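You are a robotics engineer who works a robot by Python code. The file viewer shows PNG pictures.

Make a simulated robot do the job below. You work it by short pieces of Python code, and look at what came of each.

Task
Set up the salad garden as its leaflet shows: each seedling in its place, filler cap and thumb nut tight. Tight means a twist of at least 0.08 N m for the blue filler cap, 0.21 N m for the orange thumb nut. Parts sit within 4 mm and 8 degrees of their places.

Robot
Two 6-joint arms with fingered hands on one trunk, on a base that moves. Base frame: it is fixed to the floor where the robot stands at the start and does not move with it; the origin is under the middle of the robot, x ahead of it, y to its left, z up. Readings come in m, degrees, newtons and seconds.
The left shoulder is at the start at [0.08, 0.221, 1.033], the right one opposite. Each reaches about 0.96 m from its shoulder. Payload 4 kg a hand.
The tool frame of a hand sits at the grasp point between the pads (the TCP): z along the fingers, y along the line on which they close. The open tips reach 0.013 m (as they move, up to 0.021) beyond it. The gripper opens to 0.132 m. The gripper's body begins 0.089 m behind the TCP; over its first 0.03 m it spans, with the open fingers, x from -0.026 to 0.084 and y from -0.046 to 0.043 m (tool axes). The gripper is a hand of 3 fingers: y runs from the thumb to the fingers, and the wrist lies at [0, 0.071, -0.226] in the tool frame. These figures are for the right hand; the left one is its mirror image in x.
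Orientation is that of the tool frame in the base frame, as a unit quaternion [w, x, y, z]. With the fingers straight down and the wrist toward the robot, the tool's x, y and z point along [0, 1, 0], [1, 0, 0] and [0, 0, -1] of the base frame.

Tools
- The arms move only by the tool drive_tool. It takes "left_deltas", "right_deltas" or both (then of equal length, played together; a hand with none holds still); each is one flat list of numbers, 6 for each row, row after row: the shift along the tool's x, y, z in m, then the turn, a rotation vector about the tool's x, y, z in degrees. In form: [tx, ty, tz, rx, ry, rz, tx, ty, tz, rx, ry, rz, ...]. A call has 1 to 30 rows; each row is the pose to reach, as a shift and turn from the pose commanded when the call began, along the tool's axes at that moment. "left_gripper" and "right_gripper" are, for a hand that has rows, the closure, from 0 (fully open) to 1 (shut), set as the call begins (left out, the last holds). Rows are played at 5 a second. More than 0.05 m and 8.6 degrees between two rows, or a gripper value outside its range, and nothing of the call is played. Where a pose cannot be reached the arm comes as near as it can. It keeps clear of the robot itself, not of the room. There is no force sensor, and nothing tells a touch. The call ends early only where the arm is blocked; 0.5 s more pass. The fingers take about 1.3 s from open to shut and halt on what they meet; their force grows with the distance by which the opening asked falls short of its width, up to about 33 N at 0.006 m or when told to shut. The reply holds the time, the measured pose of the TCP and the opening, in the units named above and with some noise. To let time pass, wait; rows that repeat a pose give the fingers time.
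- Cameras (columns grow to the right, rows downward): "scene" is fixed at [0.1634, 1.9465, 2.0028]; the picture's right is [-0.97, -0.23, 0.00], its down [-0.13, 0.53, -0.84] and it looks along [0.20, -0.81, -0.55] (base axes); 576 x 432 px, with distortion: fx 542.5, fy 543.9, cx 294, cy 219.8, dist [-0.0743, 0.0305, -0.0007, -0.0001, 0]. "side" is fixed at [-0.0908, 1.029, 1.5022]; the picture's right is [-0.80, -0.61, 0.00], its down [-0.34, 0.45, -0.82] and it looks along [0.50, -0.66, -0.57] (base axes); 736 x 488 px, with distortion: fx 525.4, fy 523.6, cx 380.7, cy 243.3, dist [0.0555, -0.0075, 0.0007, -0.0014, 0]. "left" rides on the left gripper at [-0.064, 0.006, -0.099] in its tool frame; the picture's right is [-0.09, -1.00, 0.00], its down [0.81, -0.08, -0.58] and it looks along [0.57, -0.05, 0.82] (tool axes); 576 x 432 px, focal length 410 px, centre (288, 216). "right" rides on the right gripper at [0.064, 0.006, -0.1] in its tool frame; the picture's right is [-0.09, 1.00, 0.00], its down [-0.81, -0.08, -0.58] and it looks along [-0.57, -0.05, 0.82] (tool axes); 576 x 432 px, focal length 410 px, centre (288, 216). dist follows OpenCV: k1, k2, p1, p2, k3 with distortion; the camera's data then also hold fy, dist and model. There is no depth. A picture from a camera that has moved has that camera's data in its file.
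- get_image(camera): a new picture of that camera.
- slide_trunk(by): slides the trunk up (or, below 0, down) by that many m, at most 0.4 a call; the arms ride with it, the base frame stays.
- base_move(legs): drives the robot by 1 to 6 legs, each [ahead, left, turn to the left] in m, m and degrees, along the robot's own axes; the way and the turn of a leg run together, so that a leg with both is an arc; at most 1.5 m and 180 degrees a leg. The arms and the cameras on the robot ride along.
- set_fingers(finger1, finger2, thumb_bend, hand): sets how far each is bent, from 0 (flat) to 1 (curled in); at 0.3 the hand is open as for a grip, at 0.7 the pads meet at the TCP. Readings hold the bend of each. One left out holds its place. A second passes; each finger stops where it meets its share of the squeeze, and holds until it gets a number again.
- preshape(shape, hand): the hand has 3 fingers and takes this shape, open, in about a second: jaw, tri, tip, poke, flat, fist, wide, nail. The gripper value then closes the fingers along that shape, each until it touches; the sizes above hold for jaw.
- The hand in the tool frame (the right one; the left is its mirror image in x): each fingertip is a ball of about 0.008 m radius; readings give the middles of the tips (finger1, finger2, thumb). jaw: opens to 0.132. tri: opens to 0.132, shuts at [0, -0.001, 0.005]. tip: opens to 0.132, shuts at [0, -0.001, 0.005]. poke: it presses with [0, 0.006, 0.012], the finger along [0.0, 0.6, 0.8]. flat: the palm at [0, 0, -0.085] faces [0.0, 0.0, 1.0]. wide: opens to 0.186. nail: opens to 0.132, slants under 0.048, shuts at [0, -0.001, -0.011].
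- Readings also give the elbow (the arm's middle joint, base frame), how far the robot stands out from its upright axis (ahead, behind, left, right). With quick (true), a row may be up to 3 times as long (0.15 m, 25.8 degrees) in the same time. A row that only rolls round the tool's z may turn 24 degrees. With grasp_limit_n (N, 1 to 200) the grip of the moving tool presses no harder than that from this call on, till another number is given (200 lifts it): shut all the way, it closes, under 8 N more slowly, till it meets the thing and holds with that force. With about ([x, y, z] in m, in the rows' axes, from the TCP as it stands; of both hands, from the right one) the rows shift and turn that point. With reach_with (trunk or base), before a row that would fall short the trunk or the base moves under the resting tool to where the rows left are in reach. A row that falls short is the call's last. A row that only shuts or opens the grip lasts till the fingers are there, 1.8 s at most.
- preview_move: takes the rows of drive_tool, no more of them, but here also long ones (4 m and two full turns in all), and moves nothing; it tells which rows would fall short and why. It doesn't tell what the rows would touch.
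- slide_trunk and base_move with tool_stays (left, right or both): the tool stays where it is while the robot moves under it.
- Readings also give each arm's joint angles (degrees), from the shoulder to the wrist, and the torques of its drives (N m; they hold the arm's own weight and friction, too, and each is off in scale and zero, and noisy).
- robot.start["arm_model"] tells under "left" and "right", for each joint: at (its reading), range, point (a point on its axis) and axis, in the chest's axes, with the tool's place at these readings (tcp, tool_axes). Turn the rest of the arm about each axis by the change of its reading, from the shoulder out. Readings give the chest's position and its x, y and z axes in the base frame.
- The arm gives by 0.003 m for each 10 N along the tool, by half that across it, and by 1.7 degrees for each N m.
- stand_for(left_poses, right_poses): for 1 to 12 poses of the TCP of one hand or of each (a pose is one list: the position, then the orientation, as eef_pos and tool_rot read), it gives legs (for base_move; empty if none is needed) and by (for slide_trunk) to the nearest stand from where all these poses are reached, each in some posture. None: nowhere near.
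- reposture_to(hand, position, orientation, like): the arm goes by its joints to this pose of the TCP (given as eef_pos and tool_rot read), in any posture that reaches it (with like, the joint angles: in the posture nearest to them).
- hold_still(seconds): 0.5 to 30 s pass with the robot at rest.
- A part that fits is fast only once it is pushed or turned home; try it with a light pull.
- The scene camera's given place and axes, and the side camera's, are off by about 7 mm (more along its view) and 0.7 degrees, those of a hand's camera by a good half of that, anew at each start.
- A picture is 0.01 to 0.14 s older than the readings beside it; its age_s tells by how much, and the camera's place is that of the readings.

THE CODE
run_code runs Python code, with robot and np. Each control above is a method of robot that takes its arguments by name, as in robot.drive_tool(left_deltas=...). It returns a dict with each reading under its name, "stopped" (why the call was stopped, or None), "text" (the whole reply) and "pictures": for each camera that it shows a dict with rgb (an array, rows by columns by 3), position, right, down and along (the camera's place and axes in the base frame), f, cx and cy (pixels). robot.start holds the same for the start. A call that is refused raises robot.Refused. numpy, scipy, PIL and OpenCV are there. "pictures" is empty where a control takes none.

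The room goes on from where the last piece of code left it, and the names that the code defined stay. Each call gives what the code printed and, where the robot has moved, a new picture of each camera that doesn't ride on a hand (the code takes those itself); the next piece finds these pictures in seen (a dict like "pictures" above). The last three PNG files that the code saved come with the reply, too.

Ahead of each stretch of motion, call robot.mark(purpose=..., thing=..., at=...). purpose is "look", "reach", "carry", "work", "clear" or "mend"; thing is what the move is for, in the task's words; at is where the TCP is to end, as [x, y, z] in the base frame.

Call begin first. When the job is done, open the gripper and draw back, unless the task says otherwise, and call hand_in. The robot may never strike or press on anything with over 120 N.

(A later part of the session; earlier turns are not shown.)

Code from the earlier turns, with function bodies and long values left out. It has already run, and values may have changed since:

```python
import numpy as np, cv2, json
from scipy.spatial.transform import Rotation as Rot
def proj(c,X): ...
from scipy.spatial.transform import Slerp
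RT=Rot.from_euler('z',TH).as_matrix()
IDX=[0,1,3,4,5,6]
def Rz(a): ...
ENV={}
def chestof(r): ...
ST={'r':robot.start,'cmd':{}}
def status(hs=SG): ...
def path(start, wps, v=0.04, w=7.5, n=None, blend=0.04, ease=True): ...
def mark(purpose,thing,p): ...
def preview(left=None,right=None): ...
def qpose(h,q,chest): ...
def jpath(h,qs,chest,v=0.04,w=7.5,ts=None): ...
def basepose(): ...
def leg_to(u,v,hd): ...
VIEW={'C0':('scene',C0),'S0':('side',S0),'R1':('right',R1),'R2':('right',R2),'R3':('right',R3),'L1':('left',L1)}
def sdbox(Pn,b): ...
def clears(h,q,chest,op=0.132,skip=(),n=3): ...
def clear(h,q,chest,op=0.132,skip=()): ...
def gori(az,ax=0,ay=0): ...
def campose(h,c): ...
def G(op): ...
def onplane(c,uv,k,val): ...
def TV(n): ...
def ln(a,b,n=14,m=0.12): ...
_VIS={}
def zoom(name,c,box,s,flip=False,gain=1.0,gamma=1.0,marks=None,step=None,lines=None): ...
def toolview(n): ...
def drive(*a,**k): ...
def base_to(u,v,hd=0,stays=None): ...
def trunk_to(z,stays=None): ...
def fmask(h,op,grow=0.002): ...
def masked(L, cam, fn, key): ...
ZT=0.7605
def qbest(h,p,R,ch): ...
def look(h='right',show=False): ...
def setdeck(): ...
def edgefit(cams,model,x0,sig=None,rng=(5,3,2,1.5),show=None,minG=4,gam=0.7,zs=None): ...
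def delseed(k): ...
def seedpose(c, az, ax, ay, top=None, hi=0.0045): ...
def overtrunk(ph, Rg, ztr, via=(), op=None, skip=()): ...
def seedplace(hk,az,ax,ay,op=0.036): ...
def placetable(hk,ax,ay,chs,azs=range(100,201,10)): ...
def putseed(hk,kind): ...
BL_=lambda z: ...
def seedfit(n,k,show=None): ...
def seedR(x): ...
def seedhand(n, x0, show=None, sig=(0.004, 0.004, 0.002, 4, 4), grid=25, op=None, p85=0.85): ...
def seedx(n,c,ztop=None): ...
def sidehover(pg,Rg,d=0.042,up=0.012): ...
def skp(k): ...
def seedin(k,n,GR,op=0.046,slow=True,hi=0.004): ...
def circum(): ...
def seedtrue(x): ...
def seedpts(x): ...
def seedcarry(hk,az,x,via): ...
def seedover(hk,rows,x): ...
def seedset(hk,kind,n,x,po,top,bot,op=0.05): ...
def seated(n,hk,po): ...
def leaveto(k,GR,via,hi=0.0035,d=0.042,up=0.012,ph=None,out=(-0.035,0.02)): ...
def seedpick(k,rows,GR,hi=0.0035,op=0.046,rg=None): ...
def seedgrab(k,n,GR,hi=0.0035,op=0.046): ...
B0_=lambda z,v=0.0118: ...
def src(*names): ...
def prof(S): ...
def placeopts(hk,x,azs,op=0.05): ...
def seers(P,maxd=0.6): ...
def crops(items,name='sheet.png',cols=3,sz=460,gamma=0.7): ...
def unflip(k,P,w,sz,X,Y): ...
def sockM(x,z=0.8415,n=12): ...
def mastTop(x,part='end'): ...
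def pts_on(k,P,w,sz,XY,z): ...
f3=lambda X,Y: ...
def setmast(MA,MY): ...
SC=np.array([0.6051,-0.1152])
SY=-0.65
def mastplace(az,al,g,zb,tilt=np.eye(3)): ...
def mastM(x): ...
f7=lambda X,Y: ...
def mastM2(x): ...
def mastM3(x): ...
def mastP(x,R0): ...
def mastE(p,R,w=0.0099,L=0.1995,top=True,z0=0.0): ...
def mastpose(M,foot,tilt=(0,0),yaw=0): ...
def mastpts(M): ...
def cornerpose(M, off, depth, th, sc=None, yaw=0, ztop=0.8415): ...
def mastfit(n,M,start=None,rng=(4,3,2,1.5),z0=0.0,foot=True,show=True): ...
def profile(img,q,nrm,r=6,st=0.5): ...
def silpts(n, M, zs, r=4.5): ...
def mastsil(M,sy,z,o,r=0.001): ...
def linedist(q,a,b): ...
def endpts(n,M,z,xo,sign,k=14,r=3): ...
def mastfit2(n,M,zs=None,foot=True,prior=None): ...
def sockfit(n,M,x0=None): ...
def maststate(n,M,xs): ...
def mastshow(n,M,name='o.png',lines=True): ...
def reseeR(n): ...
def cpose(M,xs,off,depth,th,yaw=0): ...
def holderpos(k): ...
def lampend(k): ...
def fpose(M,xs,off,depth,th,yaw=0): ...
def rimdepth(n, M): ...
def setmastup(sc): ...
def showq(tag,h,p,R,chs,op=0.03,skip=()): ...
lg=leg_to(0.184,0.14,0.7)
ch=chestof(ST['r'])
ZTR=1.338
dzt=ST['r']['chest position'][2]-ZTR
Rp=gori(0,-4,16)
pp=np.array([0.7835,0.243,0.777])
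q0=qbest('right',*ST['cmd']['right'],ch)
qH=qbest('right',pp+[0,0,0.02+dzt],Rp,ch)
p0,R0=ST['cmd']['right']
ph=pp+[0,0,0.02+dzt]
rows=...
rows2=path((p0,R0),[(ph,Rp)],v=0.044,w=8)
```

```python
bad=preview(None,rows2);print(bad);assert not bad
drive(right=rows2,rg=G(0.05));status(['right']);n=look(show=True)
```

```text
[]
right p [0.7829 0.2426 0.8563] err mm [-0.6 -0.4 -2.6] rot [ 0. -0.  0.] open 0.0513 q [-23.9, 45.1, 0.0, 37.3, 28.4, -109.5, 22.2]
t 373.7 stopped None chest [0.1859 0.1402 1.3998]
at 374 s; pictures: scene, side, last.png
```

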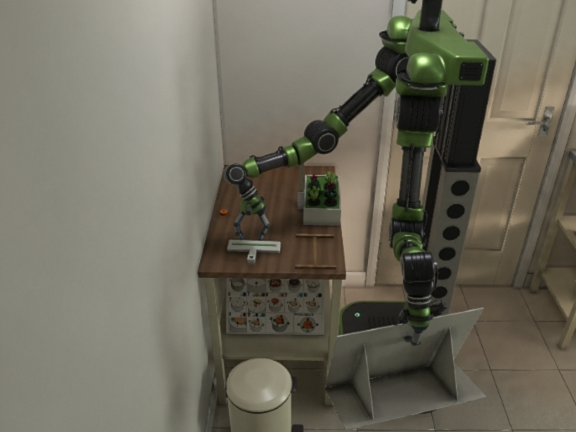

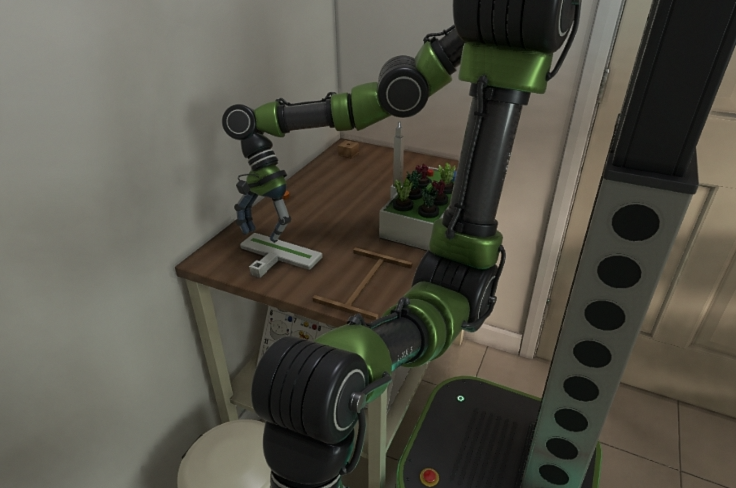

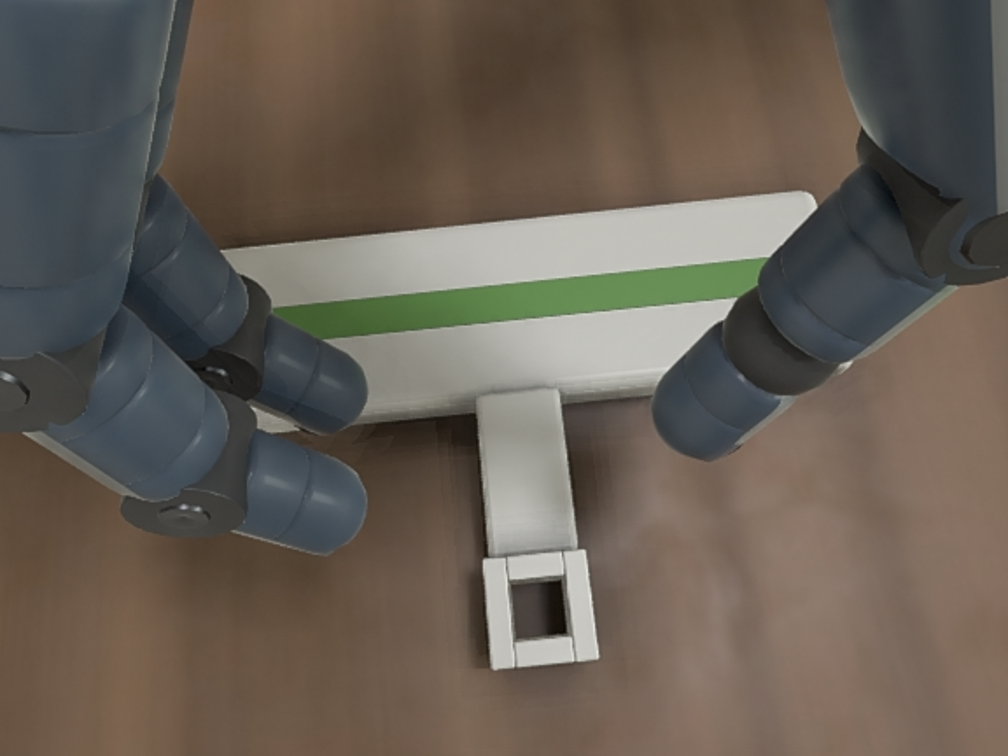

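```python
tv=TV(n);n_l0=n
def sq(c,R,hx,hy,z,k=12,m=0.1,sides='FBLR'):
    Q=lambda p,q:ln(c+R@np.r_[p,z],c+R@np.r_[q,z],k,m)
    D=dict(F=Q((hx,-hy),(hx,hy)),B=Q((-hx,-hy),(-hx,hy)),L=Q((-hx,hy),(hx,hy)),R=Q((-hx,-hy),(hx,-hy)));return [D[s] for s in sides]
# lamp frame: origin at the hub's bottom centre, x from the head toward the hub, z up
for h_ in(0.024,0.026):
    print(h_,[onplane(tv,f7(*q),2,ZT+h_).round(4) for q in((483,560),(584,549),(599,659),(492,670),(510,582),(564,576),(570,636),(514,642))])
print('arm',[onplane(tv,f7(*q),2,ZT+0.019).round(4) for q in((477,397),(559,389),(577,548),(489,557))])
print('stripe',[onplane(tv,f7(*q),2,ZT+0.0165).round(4) for q in((280,308),(765,257),(330,338),(735,297))],'head',[onplane(tv,f7(*q),2,ZT+0.015).round(4) for q in((225,249),(800,191),(816,205),(850,365))],[onplane(tv,f7(*q),2,ZT+0.003).round(4) for q in((400,421),(650,398))])
# heights from the oblique views
P_=[0.7835,0.26,0.78];t93=TV('R93')
for nm,(X,Y) in dict(hubtop_far=(381,50),hubtop_near=(299,226),hubbot_far=(430,102),hubbot_near=(357,262),armtop=(296,240),armbot=(341,268)).items():
    print(nm,onplane(t93,unflip('R93',P_,70,460,X,Y),0,0.7965 if 'hub' in nm else 0.7945).round(4))
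P_=[0.7835,0.255,0.78];t2=TV('R2')
for nm,(X,Y) in dict(hubtop=(167,697),hubbot=(180,773),armtop=(180,712),armtop2=(307,768),hubtopL=(88,663),hubbotL=(101,738)).items():
    print(nm,onplane(t2,unflip('R2',P_,45,460,X,Y-460),0,0.7705 if 'hub' in nm else 0.7725).round(4))
```

```text
0.024 [array([0.7942, 0.2596, 0.7845]), array([0.7682, 0.2599, 0.7845]), array([0.7685, 0.2864, 0.7845]), array([0.7948, 0.2859, 0.7845]), array([0.788 , 0.2658, 0.7845]), array([0.7742, 0.2659, 0.7845]), array([0.7748, 0.2803, 0.7845]), array([0.7887, 0.2801, 0.7845])]
0.026 [array([0.7941, 0.2597, 0.7865]), array([0.7683, 0.2601, 0.7865]), array([0.7686, 0.2862, 0.7865]), array([0.7947, 0.2858, 0.7865]), array([0.7879, 0.2659, 0.7865]), array([0.7743, 0.266 , 0.7865]), array([0.7748, 0.2803, 0.7865]), array([0.7886, 0.2801, 0.7865])]
arm [array([0.7915, 0.2143, 0.7795]), array([0.7681, 0.2149, 0.7795]), array([0.7696, 0.2591, 0.7795]), array([0.7929, 0.2586, 0.7795])]
stripe [array([0.8481, 0.1777, 0.777 ]), array([0.7007, 0.1808, 0.777 ]), array([0.8333, 0.1896, 0.777 ]), array([0.7123, 0.1925, 0.777 ])] head [array([0.8658, 0.1541, 0.7755]), array([0.6841, 0.159 , 0.7755]), array([0.6805, 0.1646, 0.7755]), array([0.6842, 0.2173, 0.7755])] [array([0.8164, 0.2139, 0.7635]), array([0.74  , 0.2164, 0.7635])]
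hubtop_far [0.7965 0.2866 0.7861]
hubtop_near [0.7965 0.2606 0.7861]
hubbot_far [0.7965 0.2862 0.7629]
hubbot_near [0.7965 0.2606 0.7641]
armtop [0.7945 0.2596 0.7811]
armbot [0.7945 0.2595 0.764 ]
hubtop [0.7705 0.2596 0.7821]
hubbot [0.7705 0.2603 0.7605]
armtop [0.7725 0.2585 0.7772]
armtop2 [0.7725 0.2182 0.7743]
hubtopL [0.7705 0.286  0.7838]
hubbotL [0.7705 0.2873 0.7621]
at 374 s; pictures: none, as the robot has not moved
```

```python
def lampE(c,R,bottom=True):
    L=sq(c,R,0.0131,0.0131,0.0235,sides='FLR')+sq(c,R,0.007,0.007,0.0235,k=8,m=0.15)
    Q=lambda p,q,k:ln(c+R@np.array(p),c+R@np.array(q),k,0.03)
    L+=[Q((-0.0875+s*0.006,-0.075,0.0162),(-0.0875+s*0.006,0.075,0.0162),30) for s in(1,-1)]
    return L
fm=fmask('right',0.051,0.002);_VIS.clear()
def lampM(x):
    c=np.r_[x[:2],ZT+x[3]];R=Rz(x[2]);Q=lambda p,q,k:ln(c+R@np.array(p),c+R@np.array(q),k,0.03)
    return sq(c,R,x[4],x[4],0.0235,sides='FLR')+sq(c,R,x[5],x[5],0.0235,k=8,m=0.15)+[Q((-x[6]+s*x[7],-0.07,0.0162),(-x[6]+s*x[7],0.07,0.0162),30) for s in(1,-1)]
xl=edgefit([tv],lambda x,i:masked(lampM(x),tv,fm,'l'),[0.7814,0.273,88.7,0,0.0131,0.007,0.088,0.006],rng=(3,2,1.5),minG=2,sig=[1,1,5,0.0003,1,1,1,1])
Rp=gori(xl[2]-90,-3,13);pp=np.r_[xl[:2],0]+Rz(xl[2])@[-0.0335,0,0]+[0,0,ZT+0.0122]-Rp@[0,0.0004,0.0053];print(pp)
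ch=chestof(ST['r'])
for z in(1.338,1.332):showq('grasp','right',pp,Rp,(ch[0][0]-0.0035,ch[0][1]-0.001,0.6,z),0.04,('table','lamphub'))
trunk_to(1.333);status(['right']);n=look(show=True)
```

```text
fit n 123 / 123 med px 0.22 p85 0.31 x [ 0.7815  0.2727 88.6327 -0.      0.0134  0.0074  0.0879  0.0061]
[0.7799 0.2381 0.7778]
grasp (np.float64(0.18236685872410976), np.float64(0.13923163276533518), 0.6, 1.338) ([-24, 48, 28, 26, -105, 22], 10, [(0.001, 'lamp', 'finger'), (0.09, 'back', 'wrist')])
grasp (np.float64(0.18236685872410976), np.float64(0.13923163276533518), 0.6, 1.332) ([-24, 47, 31, 27, -107, 23], 8, [(0.001, 'lamp', 'finger'), (0.09, 'back', 'wrist')])
trunk 1.3328 None
right p [0.7828 0.2415 0.7886] err mm [ 0.3 -0.7 -0.5] rot [-0. -0.  0.] open 0.0513 q [-23.8, 45.2, 0.0, 37.0, 28.4, -109.3, 22.2]
t 375.3 stopped None chest [0.185  0.1394 1.3328]
at 375 s; pictures: scene, side, last.png
```

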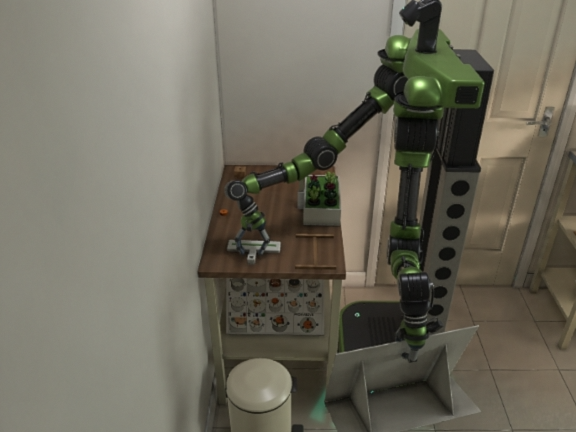

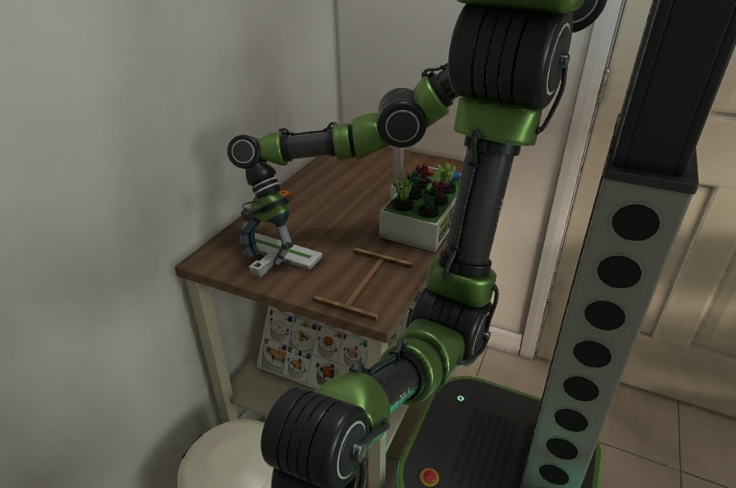

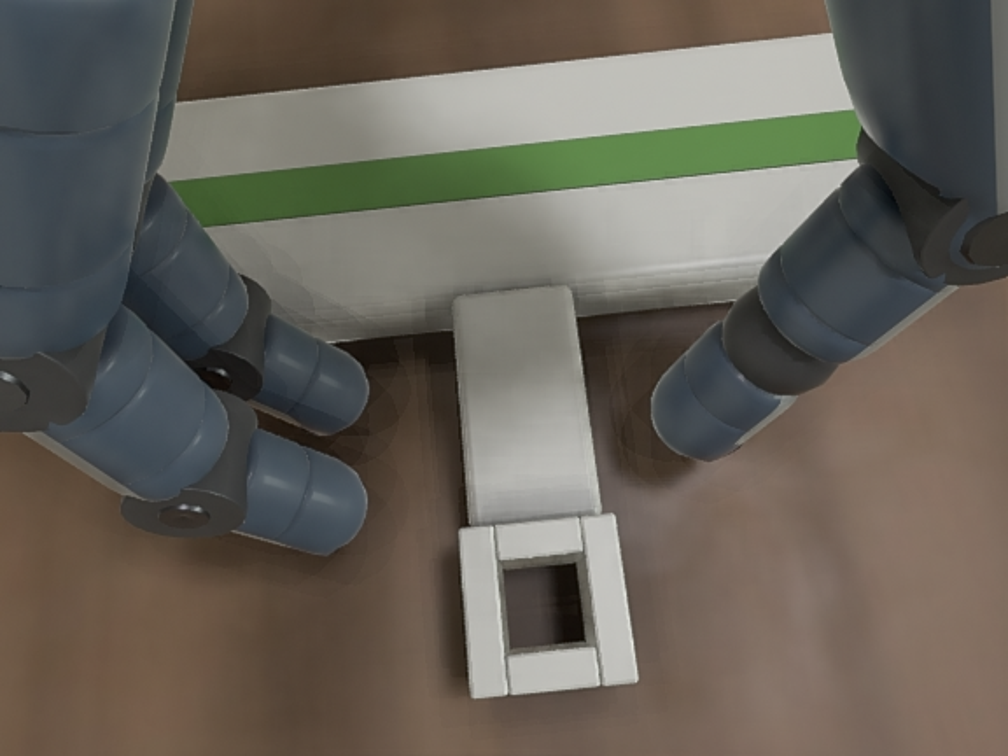

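```python
tv=TV(n);_VIS.clear();xl0=xl.copy()
xl=edgefit([tv],lambda x,i:masked(lampM(np.r_[x,xl0[4:]]),tv,fm,'l'),xl0[:4],rng=(5,3,2,1.5),minG=2);xl=np.r_[xl,xl0[4:]];n_l1=n
pp=np.r_[xl[:2],0]+Rz(xl[2])@[-0.032,0,0]+[0,0,ZT+0.0120+0.5*xl[3]]-Rp@[0,0.0004,0.0053];reseeR(n);p0,R0=ST['cmd']['right'];print(p0,pp)
rows=path((p0,R0),[(pp+[0,0,0.005],Rp),(pp,Rp)],v=0.005,w=2.5,blend=0.001);print(len(rows))
drive(right=rows,rg=G(0.04));status(['right']);n=look(show=True)
tv=TV(n);fm=fmask('right',0.04,0.002);_VIS.clear()
x=edgefit([tv],lambda x,i:masked(lampM(np.r_[x,xl0[4:]]),tv,fm,'l'),xl[:4],rng=(6,4,3,2,1.5),minG=2);p,R=campose('right',VIEW[n][1])
print('tips in the lamp frame',[(Rz(x[2]).T@(p+R@t-np.r_[x[:2],ZT+x[3]])*1000).round(1) for t in ST['r']['right_fingertips']])
```

```text
fit n 103 / 124 med px 0.25 p85 0.47 x [ 0.7821  0.2733 88.7015 -0.0002]
[0.7822 0.243  0.7896] [0.7806 0.2402 0.7776]
4
right p [0.7809 0.2391 0.778 ] err mm [ 0.2 -1.   0.4] rot [-0.4  0.3  0.3] open 0.0403 q [-24.5, 48.5, 0.0, 29.1, 26.4, -106.5, 23.0]
t 377.4 stopped None chest [0.1852 0.1396 1.3327]
fit n 120 / 120 med px 0.2 p85 0.46 x [ 0.7812  0.2737 88.7191 -0.0006]
tips in the lamp frame [array([-21.9, -27.7,  16.5]), array([-44.2, -28.4,  11.6]), array([-32.4,  28.3,  12.5])]
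at 377 s; pictures: scene, side, last.png
```

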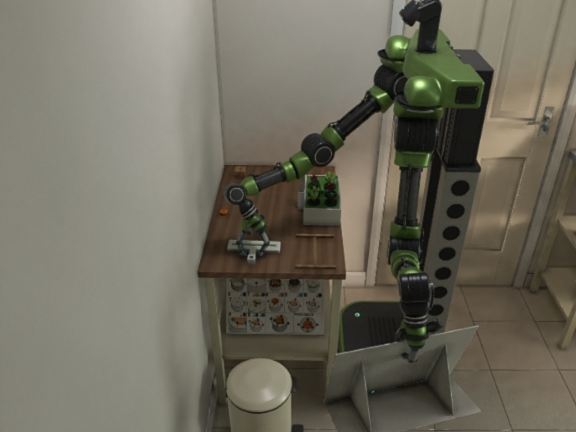

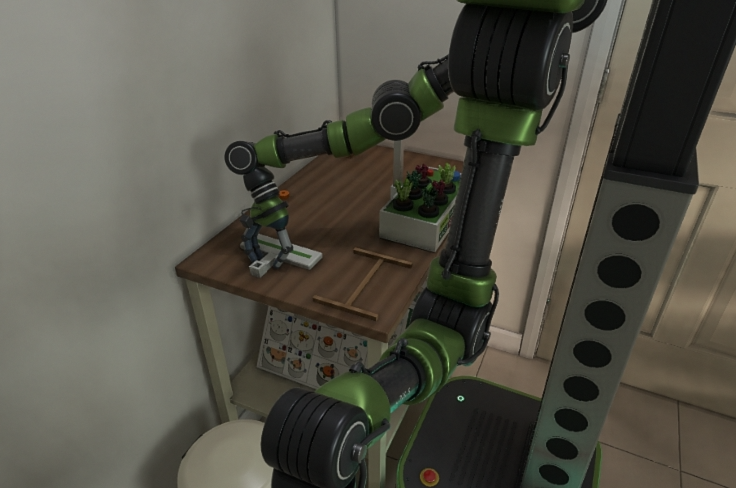

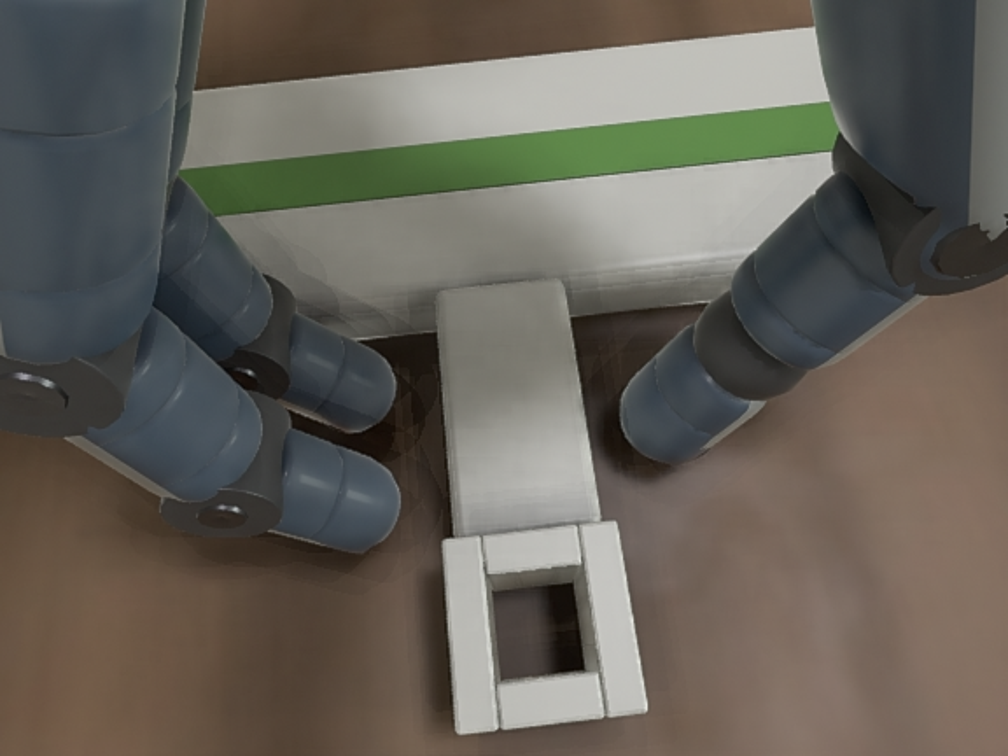

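```python
reseeR(n);p0,R0=ST['cmd']['right']
r=drive(right=[(p0+[0,0.0005,-0.0018],R0)]*4,rg=1.0,grasp_limit_n=22);status(['right']);print(r['right_fingertips']);n=look(show=True)
```

```text
right p [0.7822 0.24   0.7776] err mm [ 0.9 -0.6  1.8] rot [-0.1 -0.2 -0. ] open 0.0222 q [-24.6, 48.9, 0.0, 28.2, 26.2, -105.9, 22.8]
t 378.8 stopped None chest [0.1849 0.1393 1.3328]
[[0.0114, 0.0179, 0.0047], [-0.0121, 0.017, 0.0065], [0.0003, -0.0216, 0.0045]]
at 379 s; pictures: scene, side, last.png
```

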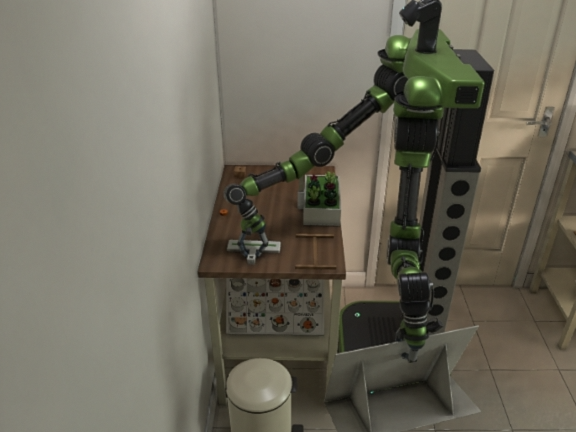

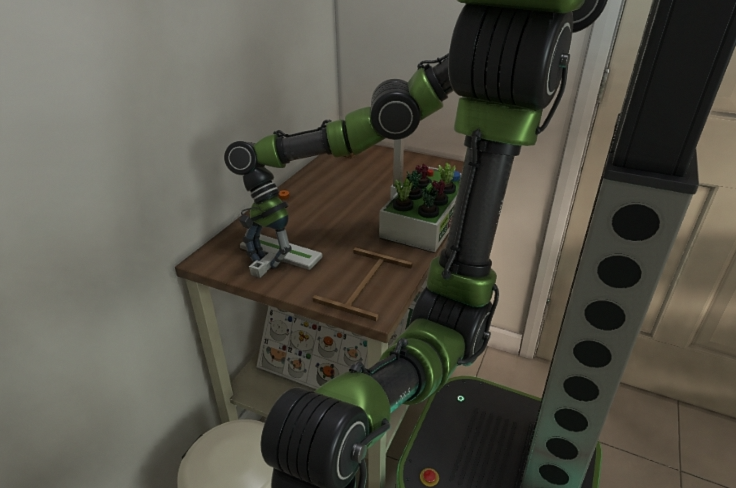

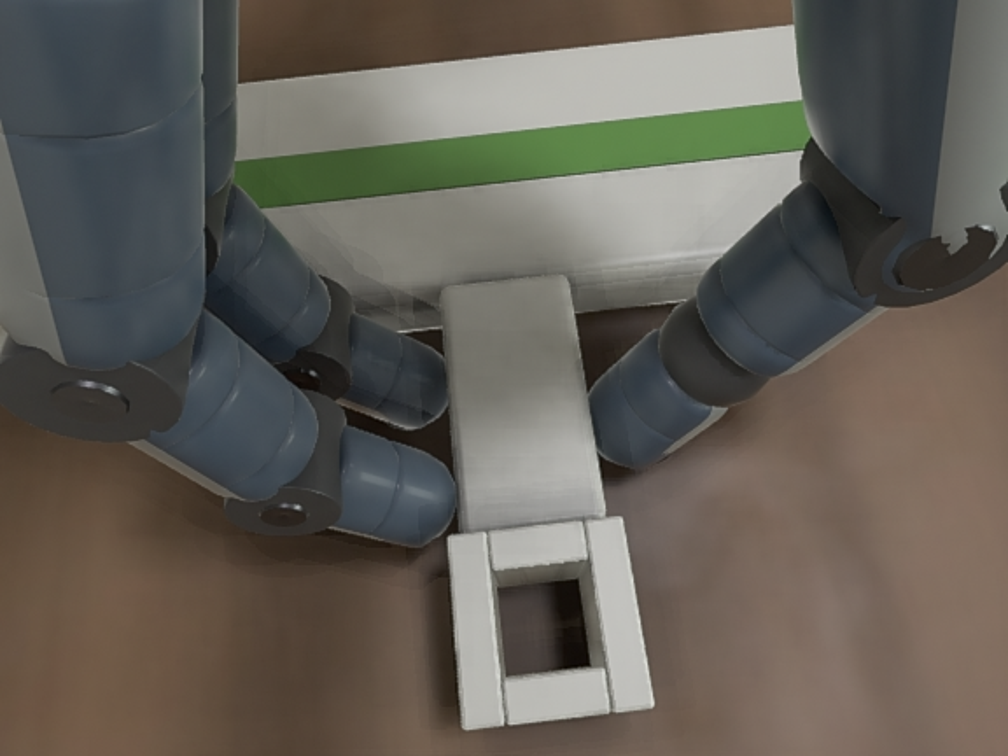

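```python
n_l3=n;n_l2='R%d'%(int(n[1:])-1)
def lampL(c,R,d):
    # d: outer half, inner half at the top, inner half at the bottom, stripe middle, stripe half, far edge
    Q=lambda p,q,k,m=0.03:ln(c+R@np.array(p),c+R@np.array(q),k,m)
    return sq(c,R,d[0],d[0],0.0233,k=14,sides='FLR')+sq(c,R,d[2],d[2],0.0,k=10,m=0.15,sides='BR')+sq(c,R,d[1],d[1],0.0233,k=10,m=0.15,sides='F')+[Q((-d[3]+s*d[4],-0.07,0.0162),(-d[3]+s*d[4],0.07,0.0162),40) for s in(1,-1)]+[Q((-d[5],-0.08,0.015),(-d[5],0.08,0.015),40)]
def lampfitW(k,op,x0,d0):
    tv=TV(k);fm=fmask('right',op,0.003);_VIS.clear()
    return edgefit([tv],lambda x,i:masked(lampL(np.r_[x[:2],ZT+x[3]],Rz(x[2]),x[4:]),tv,fm,'l'),np.r_[x0,d0],rng=(3,2,1.5),minG=2,sig=[1,1,5,0.0003]+[1]*6)
d0=[0.0134,0.0071,0.0071,0.0879,0.0061,0.1165]
XX=[lampfitW(k,op,x0_,d0) for k,op,x0_ in((n_l0,0.051,[0.7815,0.2727,88.65,0]),(n_l1,0.051,[0.7821,0.2733,88.7,0]),(n_l2,0.04,[0.7812,0.2737,88.7,-0.0004]))]
tv=TV(n_l2);x=XX[-1]
zoom('o.png',VIEW[n_l2][1],(190,0,340,150),6,flip=True,gamma=0.9,lines=[np.atleast_2d(proj(tv,l)) for l in lampL(np.r_[x[:2],ZT+x[3]],Rz(x[2]),x[4:])]);
```

```text
fit n 177 / 184 med px 0.21 p85 0.34 x [ 0.7815  0.2728 88.5862  0.      0.0133  0.0074  0.0073  0.088   0.0061  0.1165]
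fit n 175 / 184 med px 0.2 p85 0.36 x [ 0.7819  0.2725 88.6951  0.      0.0141  0.0082  0.0066  0.087   0.0062  0.115 ]
fit n 178 / 178 med px 0.19 p85 0.39 x [ 0.7813  0.2737 88.6906 -0.0004  0.0134  0.0071  0.0073  0.0879  0.0062  0.1157]
at 379 s; pictures: o.png
```

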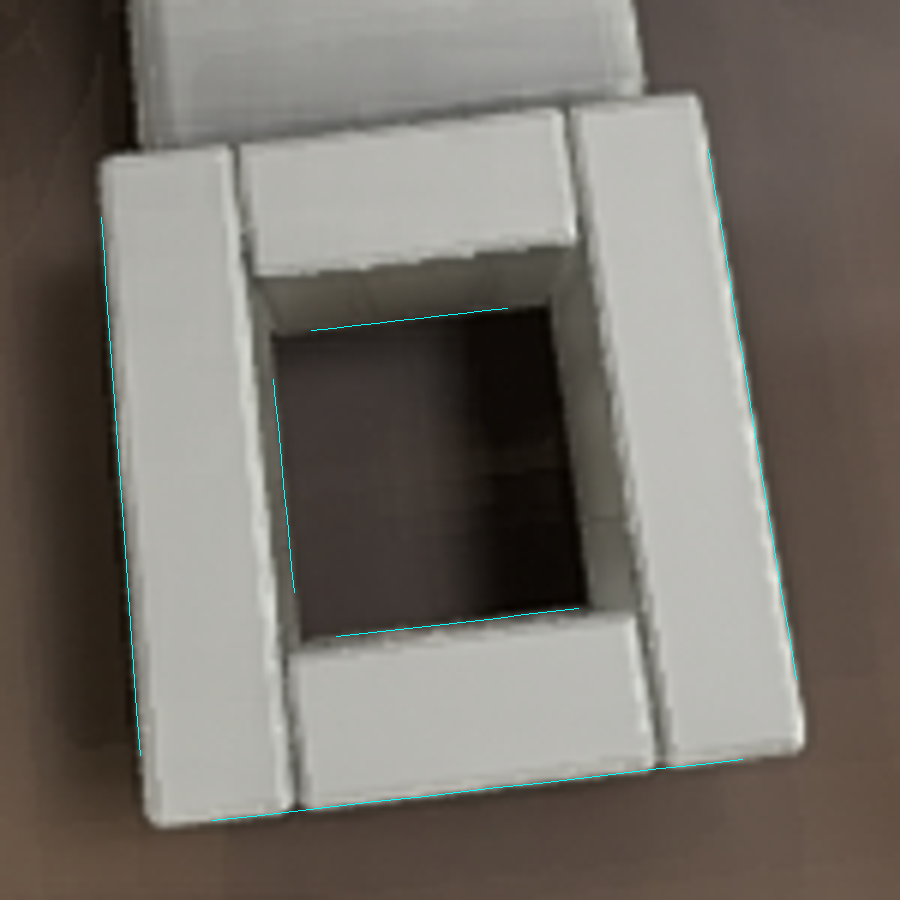

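```python
LD=np.array([0.0134,0.0071,0.0073,0.0879,0.0062,0.1157])
def lampL2(c,R,d=LD,inner=True):
    Q=lambda p,q,k,m=0.03:ln(c+R@np.array(p),c+R@np.array(q),k,m)
    return sq(c,R,d[0],d[0],0.0233,k=14,sides='FLR')+sq(c,R,d[1],d[1],0.0233,k=10,m=0.15,sides='F')+(sq(c,R,d[2],d[2],0.0,k=10,m=0.15,sides='BLR') if inner else [])+[Q((-d[3]+s*d[4],-0.07,0.0162),(-d[3]+s*d[4],0.07,0.0162),40) for s in(1,-1)]+[Q((-d[5],-0.08,0.015),(-d[5],0.08,0.015),40)]
def lampfit(k,M,op=0.022,rng=(4,3,2,1.5),inner=True):
    tt=toolview(k);fm=fmask('right',op,0.003);_VIS.clear()
    x=edgefit([tt],lambda x,i:masked(lampL2(*mastP(x,M[1]),inner=inner),tt,fm,'l'),np.r_[M[0],0,0,0],rng=rng,minG=2,sig=[0.004]*3+[3]*3);M1=mastP(x,M[1])
    p,R=campose('right',VIEW[k][1]);Rw=R@M1[1]
    print('hub',(p+R@M1[0]).round(4),'up',np.degrees(Rw[:2,2]).round(2),'az',np.degrees(np.arctan2(Rw[1,0],Rw[0,0])).round(2),'tips',[(M1[1].T@(np.array(t)-M1[0])*1000).round(1) for t in ST['r']['right_fingertips']]);return M1
p,R=campose('right',VIEW[n_l2][1]);x=XX[-1];LH0=(R.T@(np.r_[x[:2],ZT+x[3]]-p),R.T@Rz(x[2]))
lampfit(n_l2,LH0,0.04);LH1=lampfit(n_l3,LH0,rng=(7,5,3,2,1.5))
for k in('lamp','lamphub'):ENV.pop(k,None)
mark('carry','lamp',np.array([0.573,-0.115,0.998]))
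trunk_to(1.586);status(['right']);print(ST['r']['right_fingertips']);n=look(show=True);LH2=lampfit(n,LH1,rng=(7,5,3,2,1.5))
```

```text
fit n 187 / 187 med px 0.2 p85 0.39 x [ 0.0287 -0.0019  0.0247 -0.0176  0.1438 -0.0013]
hub [0.7813 0.2737 0.7598] up [-0.01  0.14] az 88.69 tips [array([-21.5, -18.9,  16.5]), array([-44. , -18.1,   9.5]), array([-32. ,  20.6,  12.4])]
fit n 177 / 179 med px 0.18 p85 0.37 x [ 0.0283 -0.0029  0.0241  0.1417  0.1389  0.043 ]
hub [0.7821 0.2737 0.7589] up [-0.    0.15] az 88.69 tips [array([-21.1, -19.8,  16.2]), array([-43.6, -19. ,   9.1]), array([-31.5,  19.7,  11.9])]
trunk 1.5849 None
right p [0.7807 0.2399 1.0295] err mm [ 0. -1.  0.] rot [-0.  -0.1  0.1] open 0.0208 q [-24.5, 48.4, 0.0, 29.1, 26.4, -106.4, 22.9]
t 382.8 stopped None chest [0.1874 0.1404 1.5849]
[[0.012, 0.0163, 0.0038], [-0.0109, 0.0155, 0.0051], [-0.0006, -0.0188, 0.0029]]
fit n 178 / 178 med px 0.21 p85 0.42 x [ 0.0293 -0.0025  0.0219  0.8234 -3.3445  0.2676]
hub [0.7799 0.2754 1.0145] up [ 0.98 -3.21] az 88.99 tips [array([-20.3, -17.6,  16.2]), array([-42.6, -16.8,  11. ]), array([-32.4,  17.5,  12.7])]
at 383 s; pictures: scene, side, last.png
```

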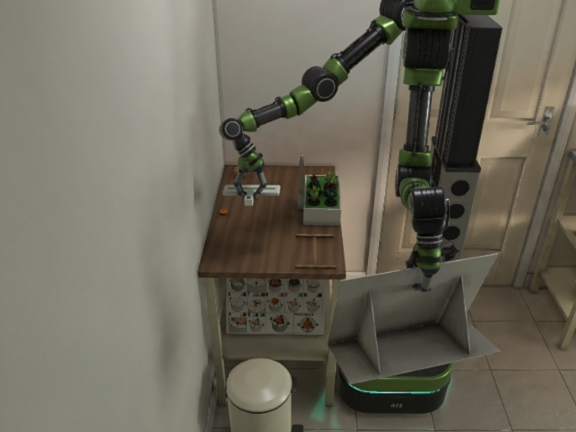

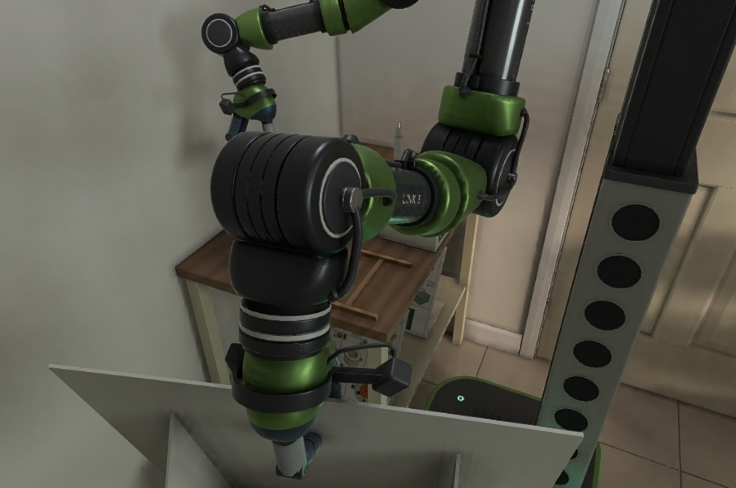

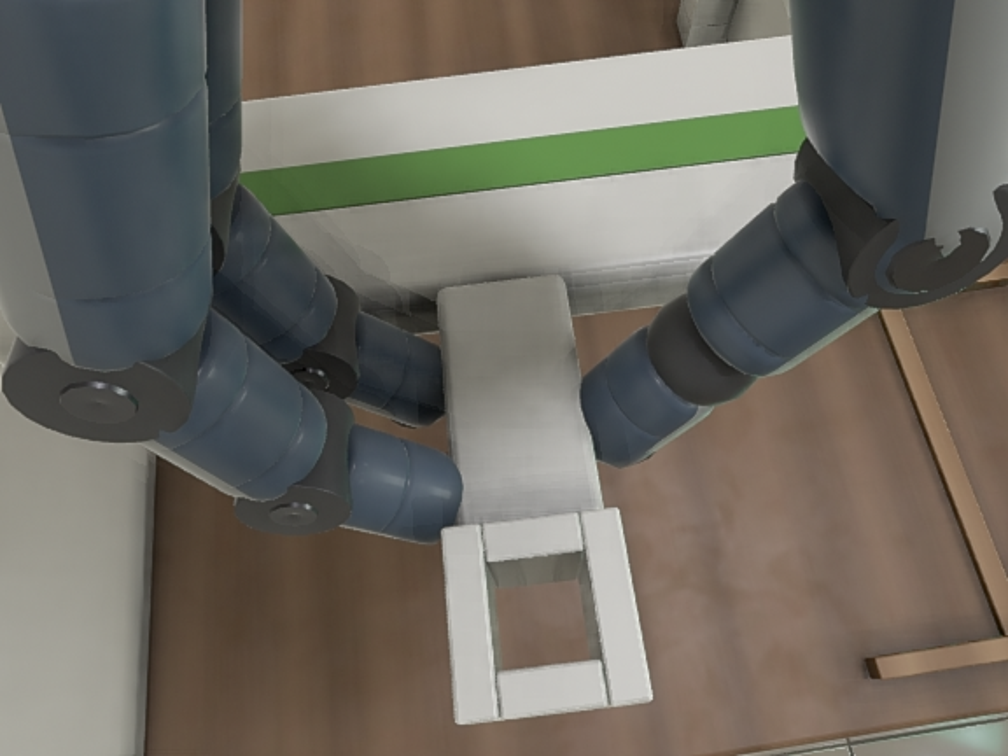

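```python
def lamppts(M):
    P=[[x,y,z] for x in(-0.118,-0.058) for y in np.linspace(-0.1,0.1,21) for z in(0,0.016)]+[[x,y,0] for x in np.linspace(-0.058,0.0134,8) for y in(-0.0134,0,0.0134)]+[[-0.088,y,0] for y in np.linspace(-0.1,0.1,21)];return np.array(P)@M[1].T+M[0]
def lamppose(M,hub,yaw,tilt=(0,0)):
    Rw=Rot.from_rotvec(np.radians([tilt[0],tilt[1],0])).as_matrix()@Rz(yaw);R=Rw@M[1].T;return np.array(hub)-R@M[0],R
ch=chestof(ST['r']);p0,R0=ST['cmd']['right'];pH,RH=lamppose(LH2,np.r_[SC,1.028],SY);Rm=Slerp([0,1],Rot.from_matrix([R0,RH]))
for via in ([(np.array([0.64,0.08,1.05]),0.45),(np.array([0.565,-0.06,1.056]),0.9)],):
    rows=path((p0,R0),[(p,Rm(f).as_matrix()) for p,f in via]+[(pH+[-0.002,0.008,0.006],RH),(pH,RH)],v=0.04,w=7,blend=0.03)
    for p,R in rows:
        q=qbest('right',p,R,ch);W=lamppts(LH2)@R.T+p
        print(p.round(3),q[IDX].round(),min((round(float(sdbox(W,e).min()),3),k) for k,e in ENV.items()),clear('right',q,ch,0.022))
print(preview(None,rows))
```

```text
[0.769 0.228 1.031] [ -24.   41.   42.   29. -111.   29.] (0.105, 'back') (0.102, 'back', 'wrist')
[0.747 0.202 1.034] [ -22.   32.   60.   32. -115.   37.] (0.133, 'back') (0.131, 'back', 'wrist')
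[0.724 0.176 1.038] [ -20.   25.   72.   35. -117.   45.] (0.162, 'back') (0.161, 'back', 'wrist')
[0.701 0.15  1.041] [ -18.   18.   82.   37. -118.   52.] (0.166, 'sBL_lv') (0.191, 'back', 'wrist')
[0.678 0.124 1.044] [ -16.   12.   91.   39. -118.   58.] (0.15, 'sBL_lv') (0.199, 'stud', 'elbow')
[0.656 0.098 1.048] [ -14.    7.   99.   40. -117.   63.] (0.108, 'spig') (0.182, 'sBL_lv', 'finger')
[0.637 0.073 1.05 ] [ -11.    2.  105.   41. -116.   67.] (0.069, 'spig') (0.152, 'spig', 'finger')
[0.624 0.05  1.051] [  -8.   -1.  109.   41. -114.   71.] (0.037, 'stud') (0.126, 'stud', 'finger')
[0.612 0.027 1.052] [  -5.   -5.  113.   41. -112.   74.] (0.018, 'stud') (0.102, 'stud', 'finger')
[0.6   0.005 1.053] [  -2.   -8.  116.   41. -111.   76.] (0.017, 'stud') (0.081, 'stud', 'finger')
[ 0.588 -0.018  1.054] [   2.  -11.  119.   40. -109.   79.] (0.017, 'stud') (0.064, 'stud', 'finger')
[ 0.575 -0.041  1.055] [   6.  -14.  122.   40. -108.   80.] (0.037, 'stud') (0.055, 'stud', 'finger')
[ 0.568 -0.067  1.055] [  11.  -16.  123.   40. -106.   81.] (0.041, 'stud') (0.04, 'stud', 'finger')
[ 0.57  -0.1    1.051] [  17.  -15.  122.   39. -106.   81.] (0.015, 'stud') (0.027, 'stud', 'finger')
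[ 0.573 -0.116  1.045] [  19.  -15.  121.   39. -106.   80.] (0.009, 'stud') (0.026, 'stud', 'finger')
['right hand would fall short: row 3, 4, 5, 6, 7, 8 (row 3: joint 5 at its end (1 is at the shoulder); short by 0.03 m and 6.0 degrees; another posture of the arm reaches the last pose; with reach_with the robot looks for a place from which the rows are in reach)']
at 383 s; pictures: scene, side
```

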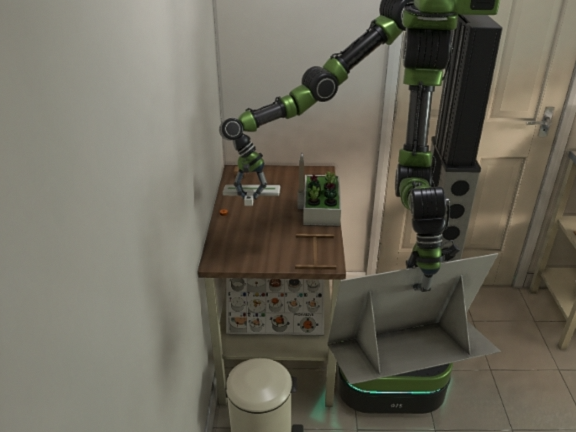

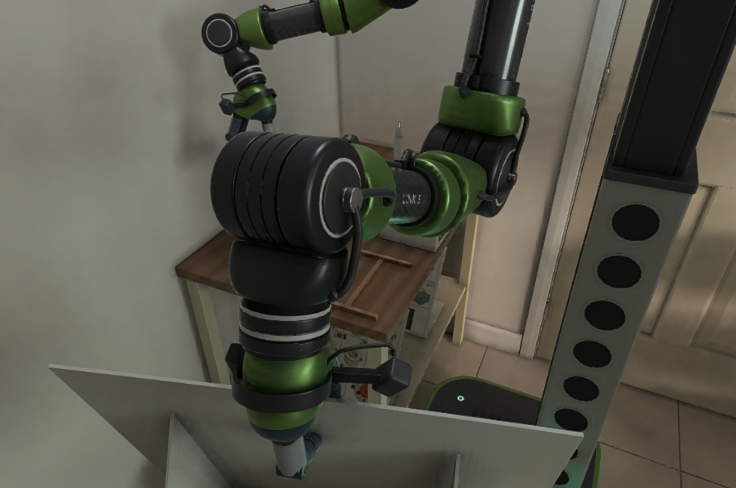

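```python
lean=lambda a,az:Rot.from_rotvec(np.radians(a)*np.array([-np.sin(np.radians(az)),np.cos(np.radians(az)),0])).as_matrix()
via=[(np.array([0.72,0.19,1.03]),lean(4,205)@Rm(0.3).as_matrix()),(np.array([0.62,0.09,1.04]),lean(4,195)@Rm(0.72).as_matrix()),(np.array([0.567,-0.04,1.052]),Rm(1).as_matrix())]
rows=path((p0,R0),via+[(pH+[-0.002,0.008,0.005],RH),(pH,RH)],v=0.04,w=7.5,blend=0.03)
for p,R in rows:
    q=qbest('right',p,R,ch);W=lamppts(LH2)@R.T+p
    print(p.round(3),q[IDX].round(),min((round(float(sdbox(W,e).min()),3),k) for k,e in ENV.items()),clear('right',q,ch,0.022))
print(preview(None,rows))
```

```text
[0.773 0.234 1.03 ] [ -24.   43.   40.   29. -109.   28.] (0.101, 'back') (0.101, 'back', 'wrist')
[0.757 0.221 1.03 ] [ -23.   34.   55.   32. -111.   37.] (0.122, 'back') (0.126, 'back', 'wrist')
[0.741 0.208 1.03 ] [ -23.   28.   66.   35. -111.   45.] (0.144, 'back') (0.153, 'back', 'wrist')
[0.725 0.194 1.03 ] [ -22.   22.   75.   37. -109.   52.] (0.168, 'back') (0.18, 'back', 'wrist')
[0.708 0.178 1.031] [ -21.   17.   83.   38. -107.   58.] (0.183, 'sBL_lv') (0.206, 'stud', 'elbow')
[0.689 0.159 1.033] [ -20.   11.   90.   39. -105.   65.] (0.164, 'sBL_lv') (0.205, 'stud', 'elbow')
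[0.67  0.14  1.035] [ -19.    7.   97.   39. -103.   71.] (0.135, 'mast') (0.203, 'sBL_lv', 'finger')
[0.652 0.122 1.037] [ -18.    2.  103.   39. -100.   76.] (0.105, 'spig') (0.182, 'sBL_lv', 'finger')
[0.633 0.103 1.039] [-17.  -3. 108.  39. -98.  81.] (0.084, 'spig') (0.163, 'sBL_lv', 'finger')
[0.616 0.078 1.041] [-14.  -7. 113.  38. -96.  85.] (0.067, 'spig') (0.143, 'stud', 'finger')
[0.601 0.045 1.044] [-10. -11. 117.  38. -96.  88.] (0.052, 'spig') (0.114, 'stud', 'finger')
[0.587 0.01  1.047] [ -5. -14. 120.  38. -96.  90.] (0.033, 'stud') (0.087, 'stud', 'finger')
[ 0.574 -0.025  1.05 ] [  1. -16. 123.  37. -97.  91.] (0.05, 'stud') (0.062, 'stud', 'finger')
[ 0.569 -0.061  1.051] [   8.  -17.  124.   38. -100.   89.] (0.04, 'stud') (0.041, 'stud', 'finger')
[ 0.57  -0.098  1.049] [  16.  -16.  122.   39. -104.   83.] (0.013, 'stud') (0.026, 'stud', 'finger')
[ 0.573 -0.116  1.045] [  19.  -15.  121.   39. -106.   80.] (0.009, 'stud') (0.026, 'stud', 'finger')
[]
at 383 s; pictures: scene, side
```

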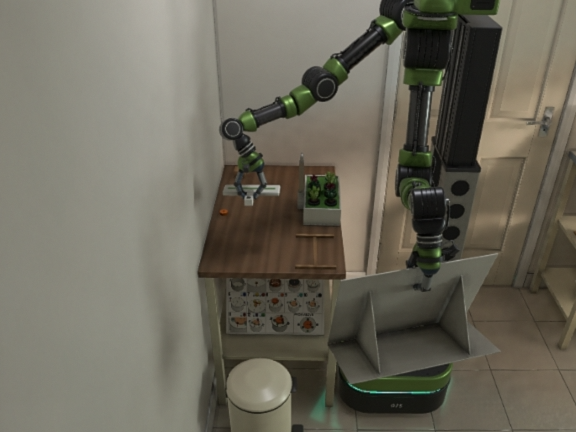

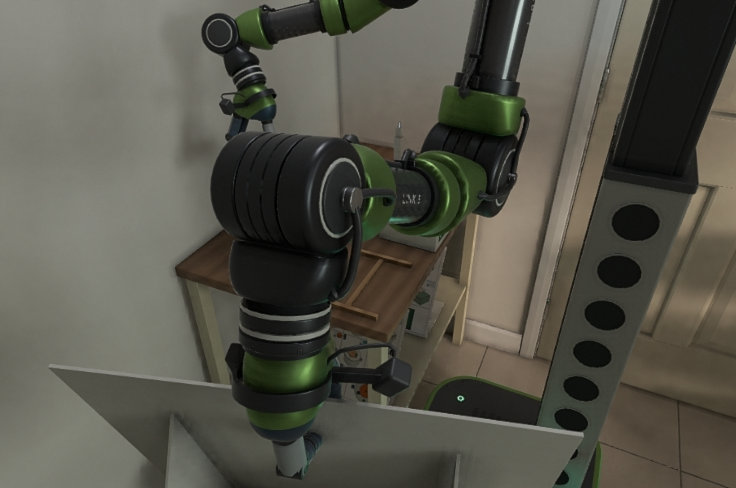

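```python
drive(right=rows);status(['right']);n=look(show=True);LH3=lampfit(n,LH2,rng=(7,5,3,2,1.5),inner=False)
zoom('o.png',VIEW[n][1],(190,0,340,150),6,flip=True,gamma=0.8);
```

```text
right p [ 0.5714 -0.1174  1.0419] err mm [-1.2 -1.5 -2.9] rot [ 0.1 -0.5 -0. ] open 0.0208 q [19.6, -14.9, 0.0, 120.4, 38.9, -105.3, 79.3]
t 387.2 stopped None chest [0.1858 0.1403 1.5836]
fit n 140 / 150 med px 0.21 p85 0.43 x [ 0.0302 -0.0024  0.021  -0.1369 -1.6702 -0.2041]
hub [ 0.6053 -0.1152  1.0261] up [-2.02  0.03] az -0.98 tips [array([-20.5, -17.6,  15.7]), array([-43. , -16.9,  11.2]), array([-32.9,  17.5,  12.6])]
at 387 s; pictures: scene, side, last.png, o.png
```

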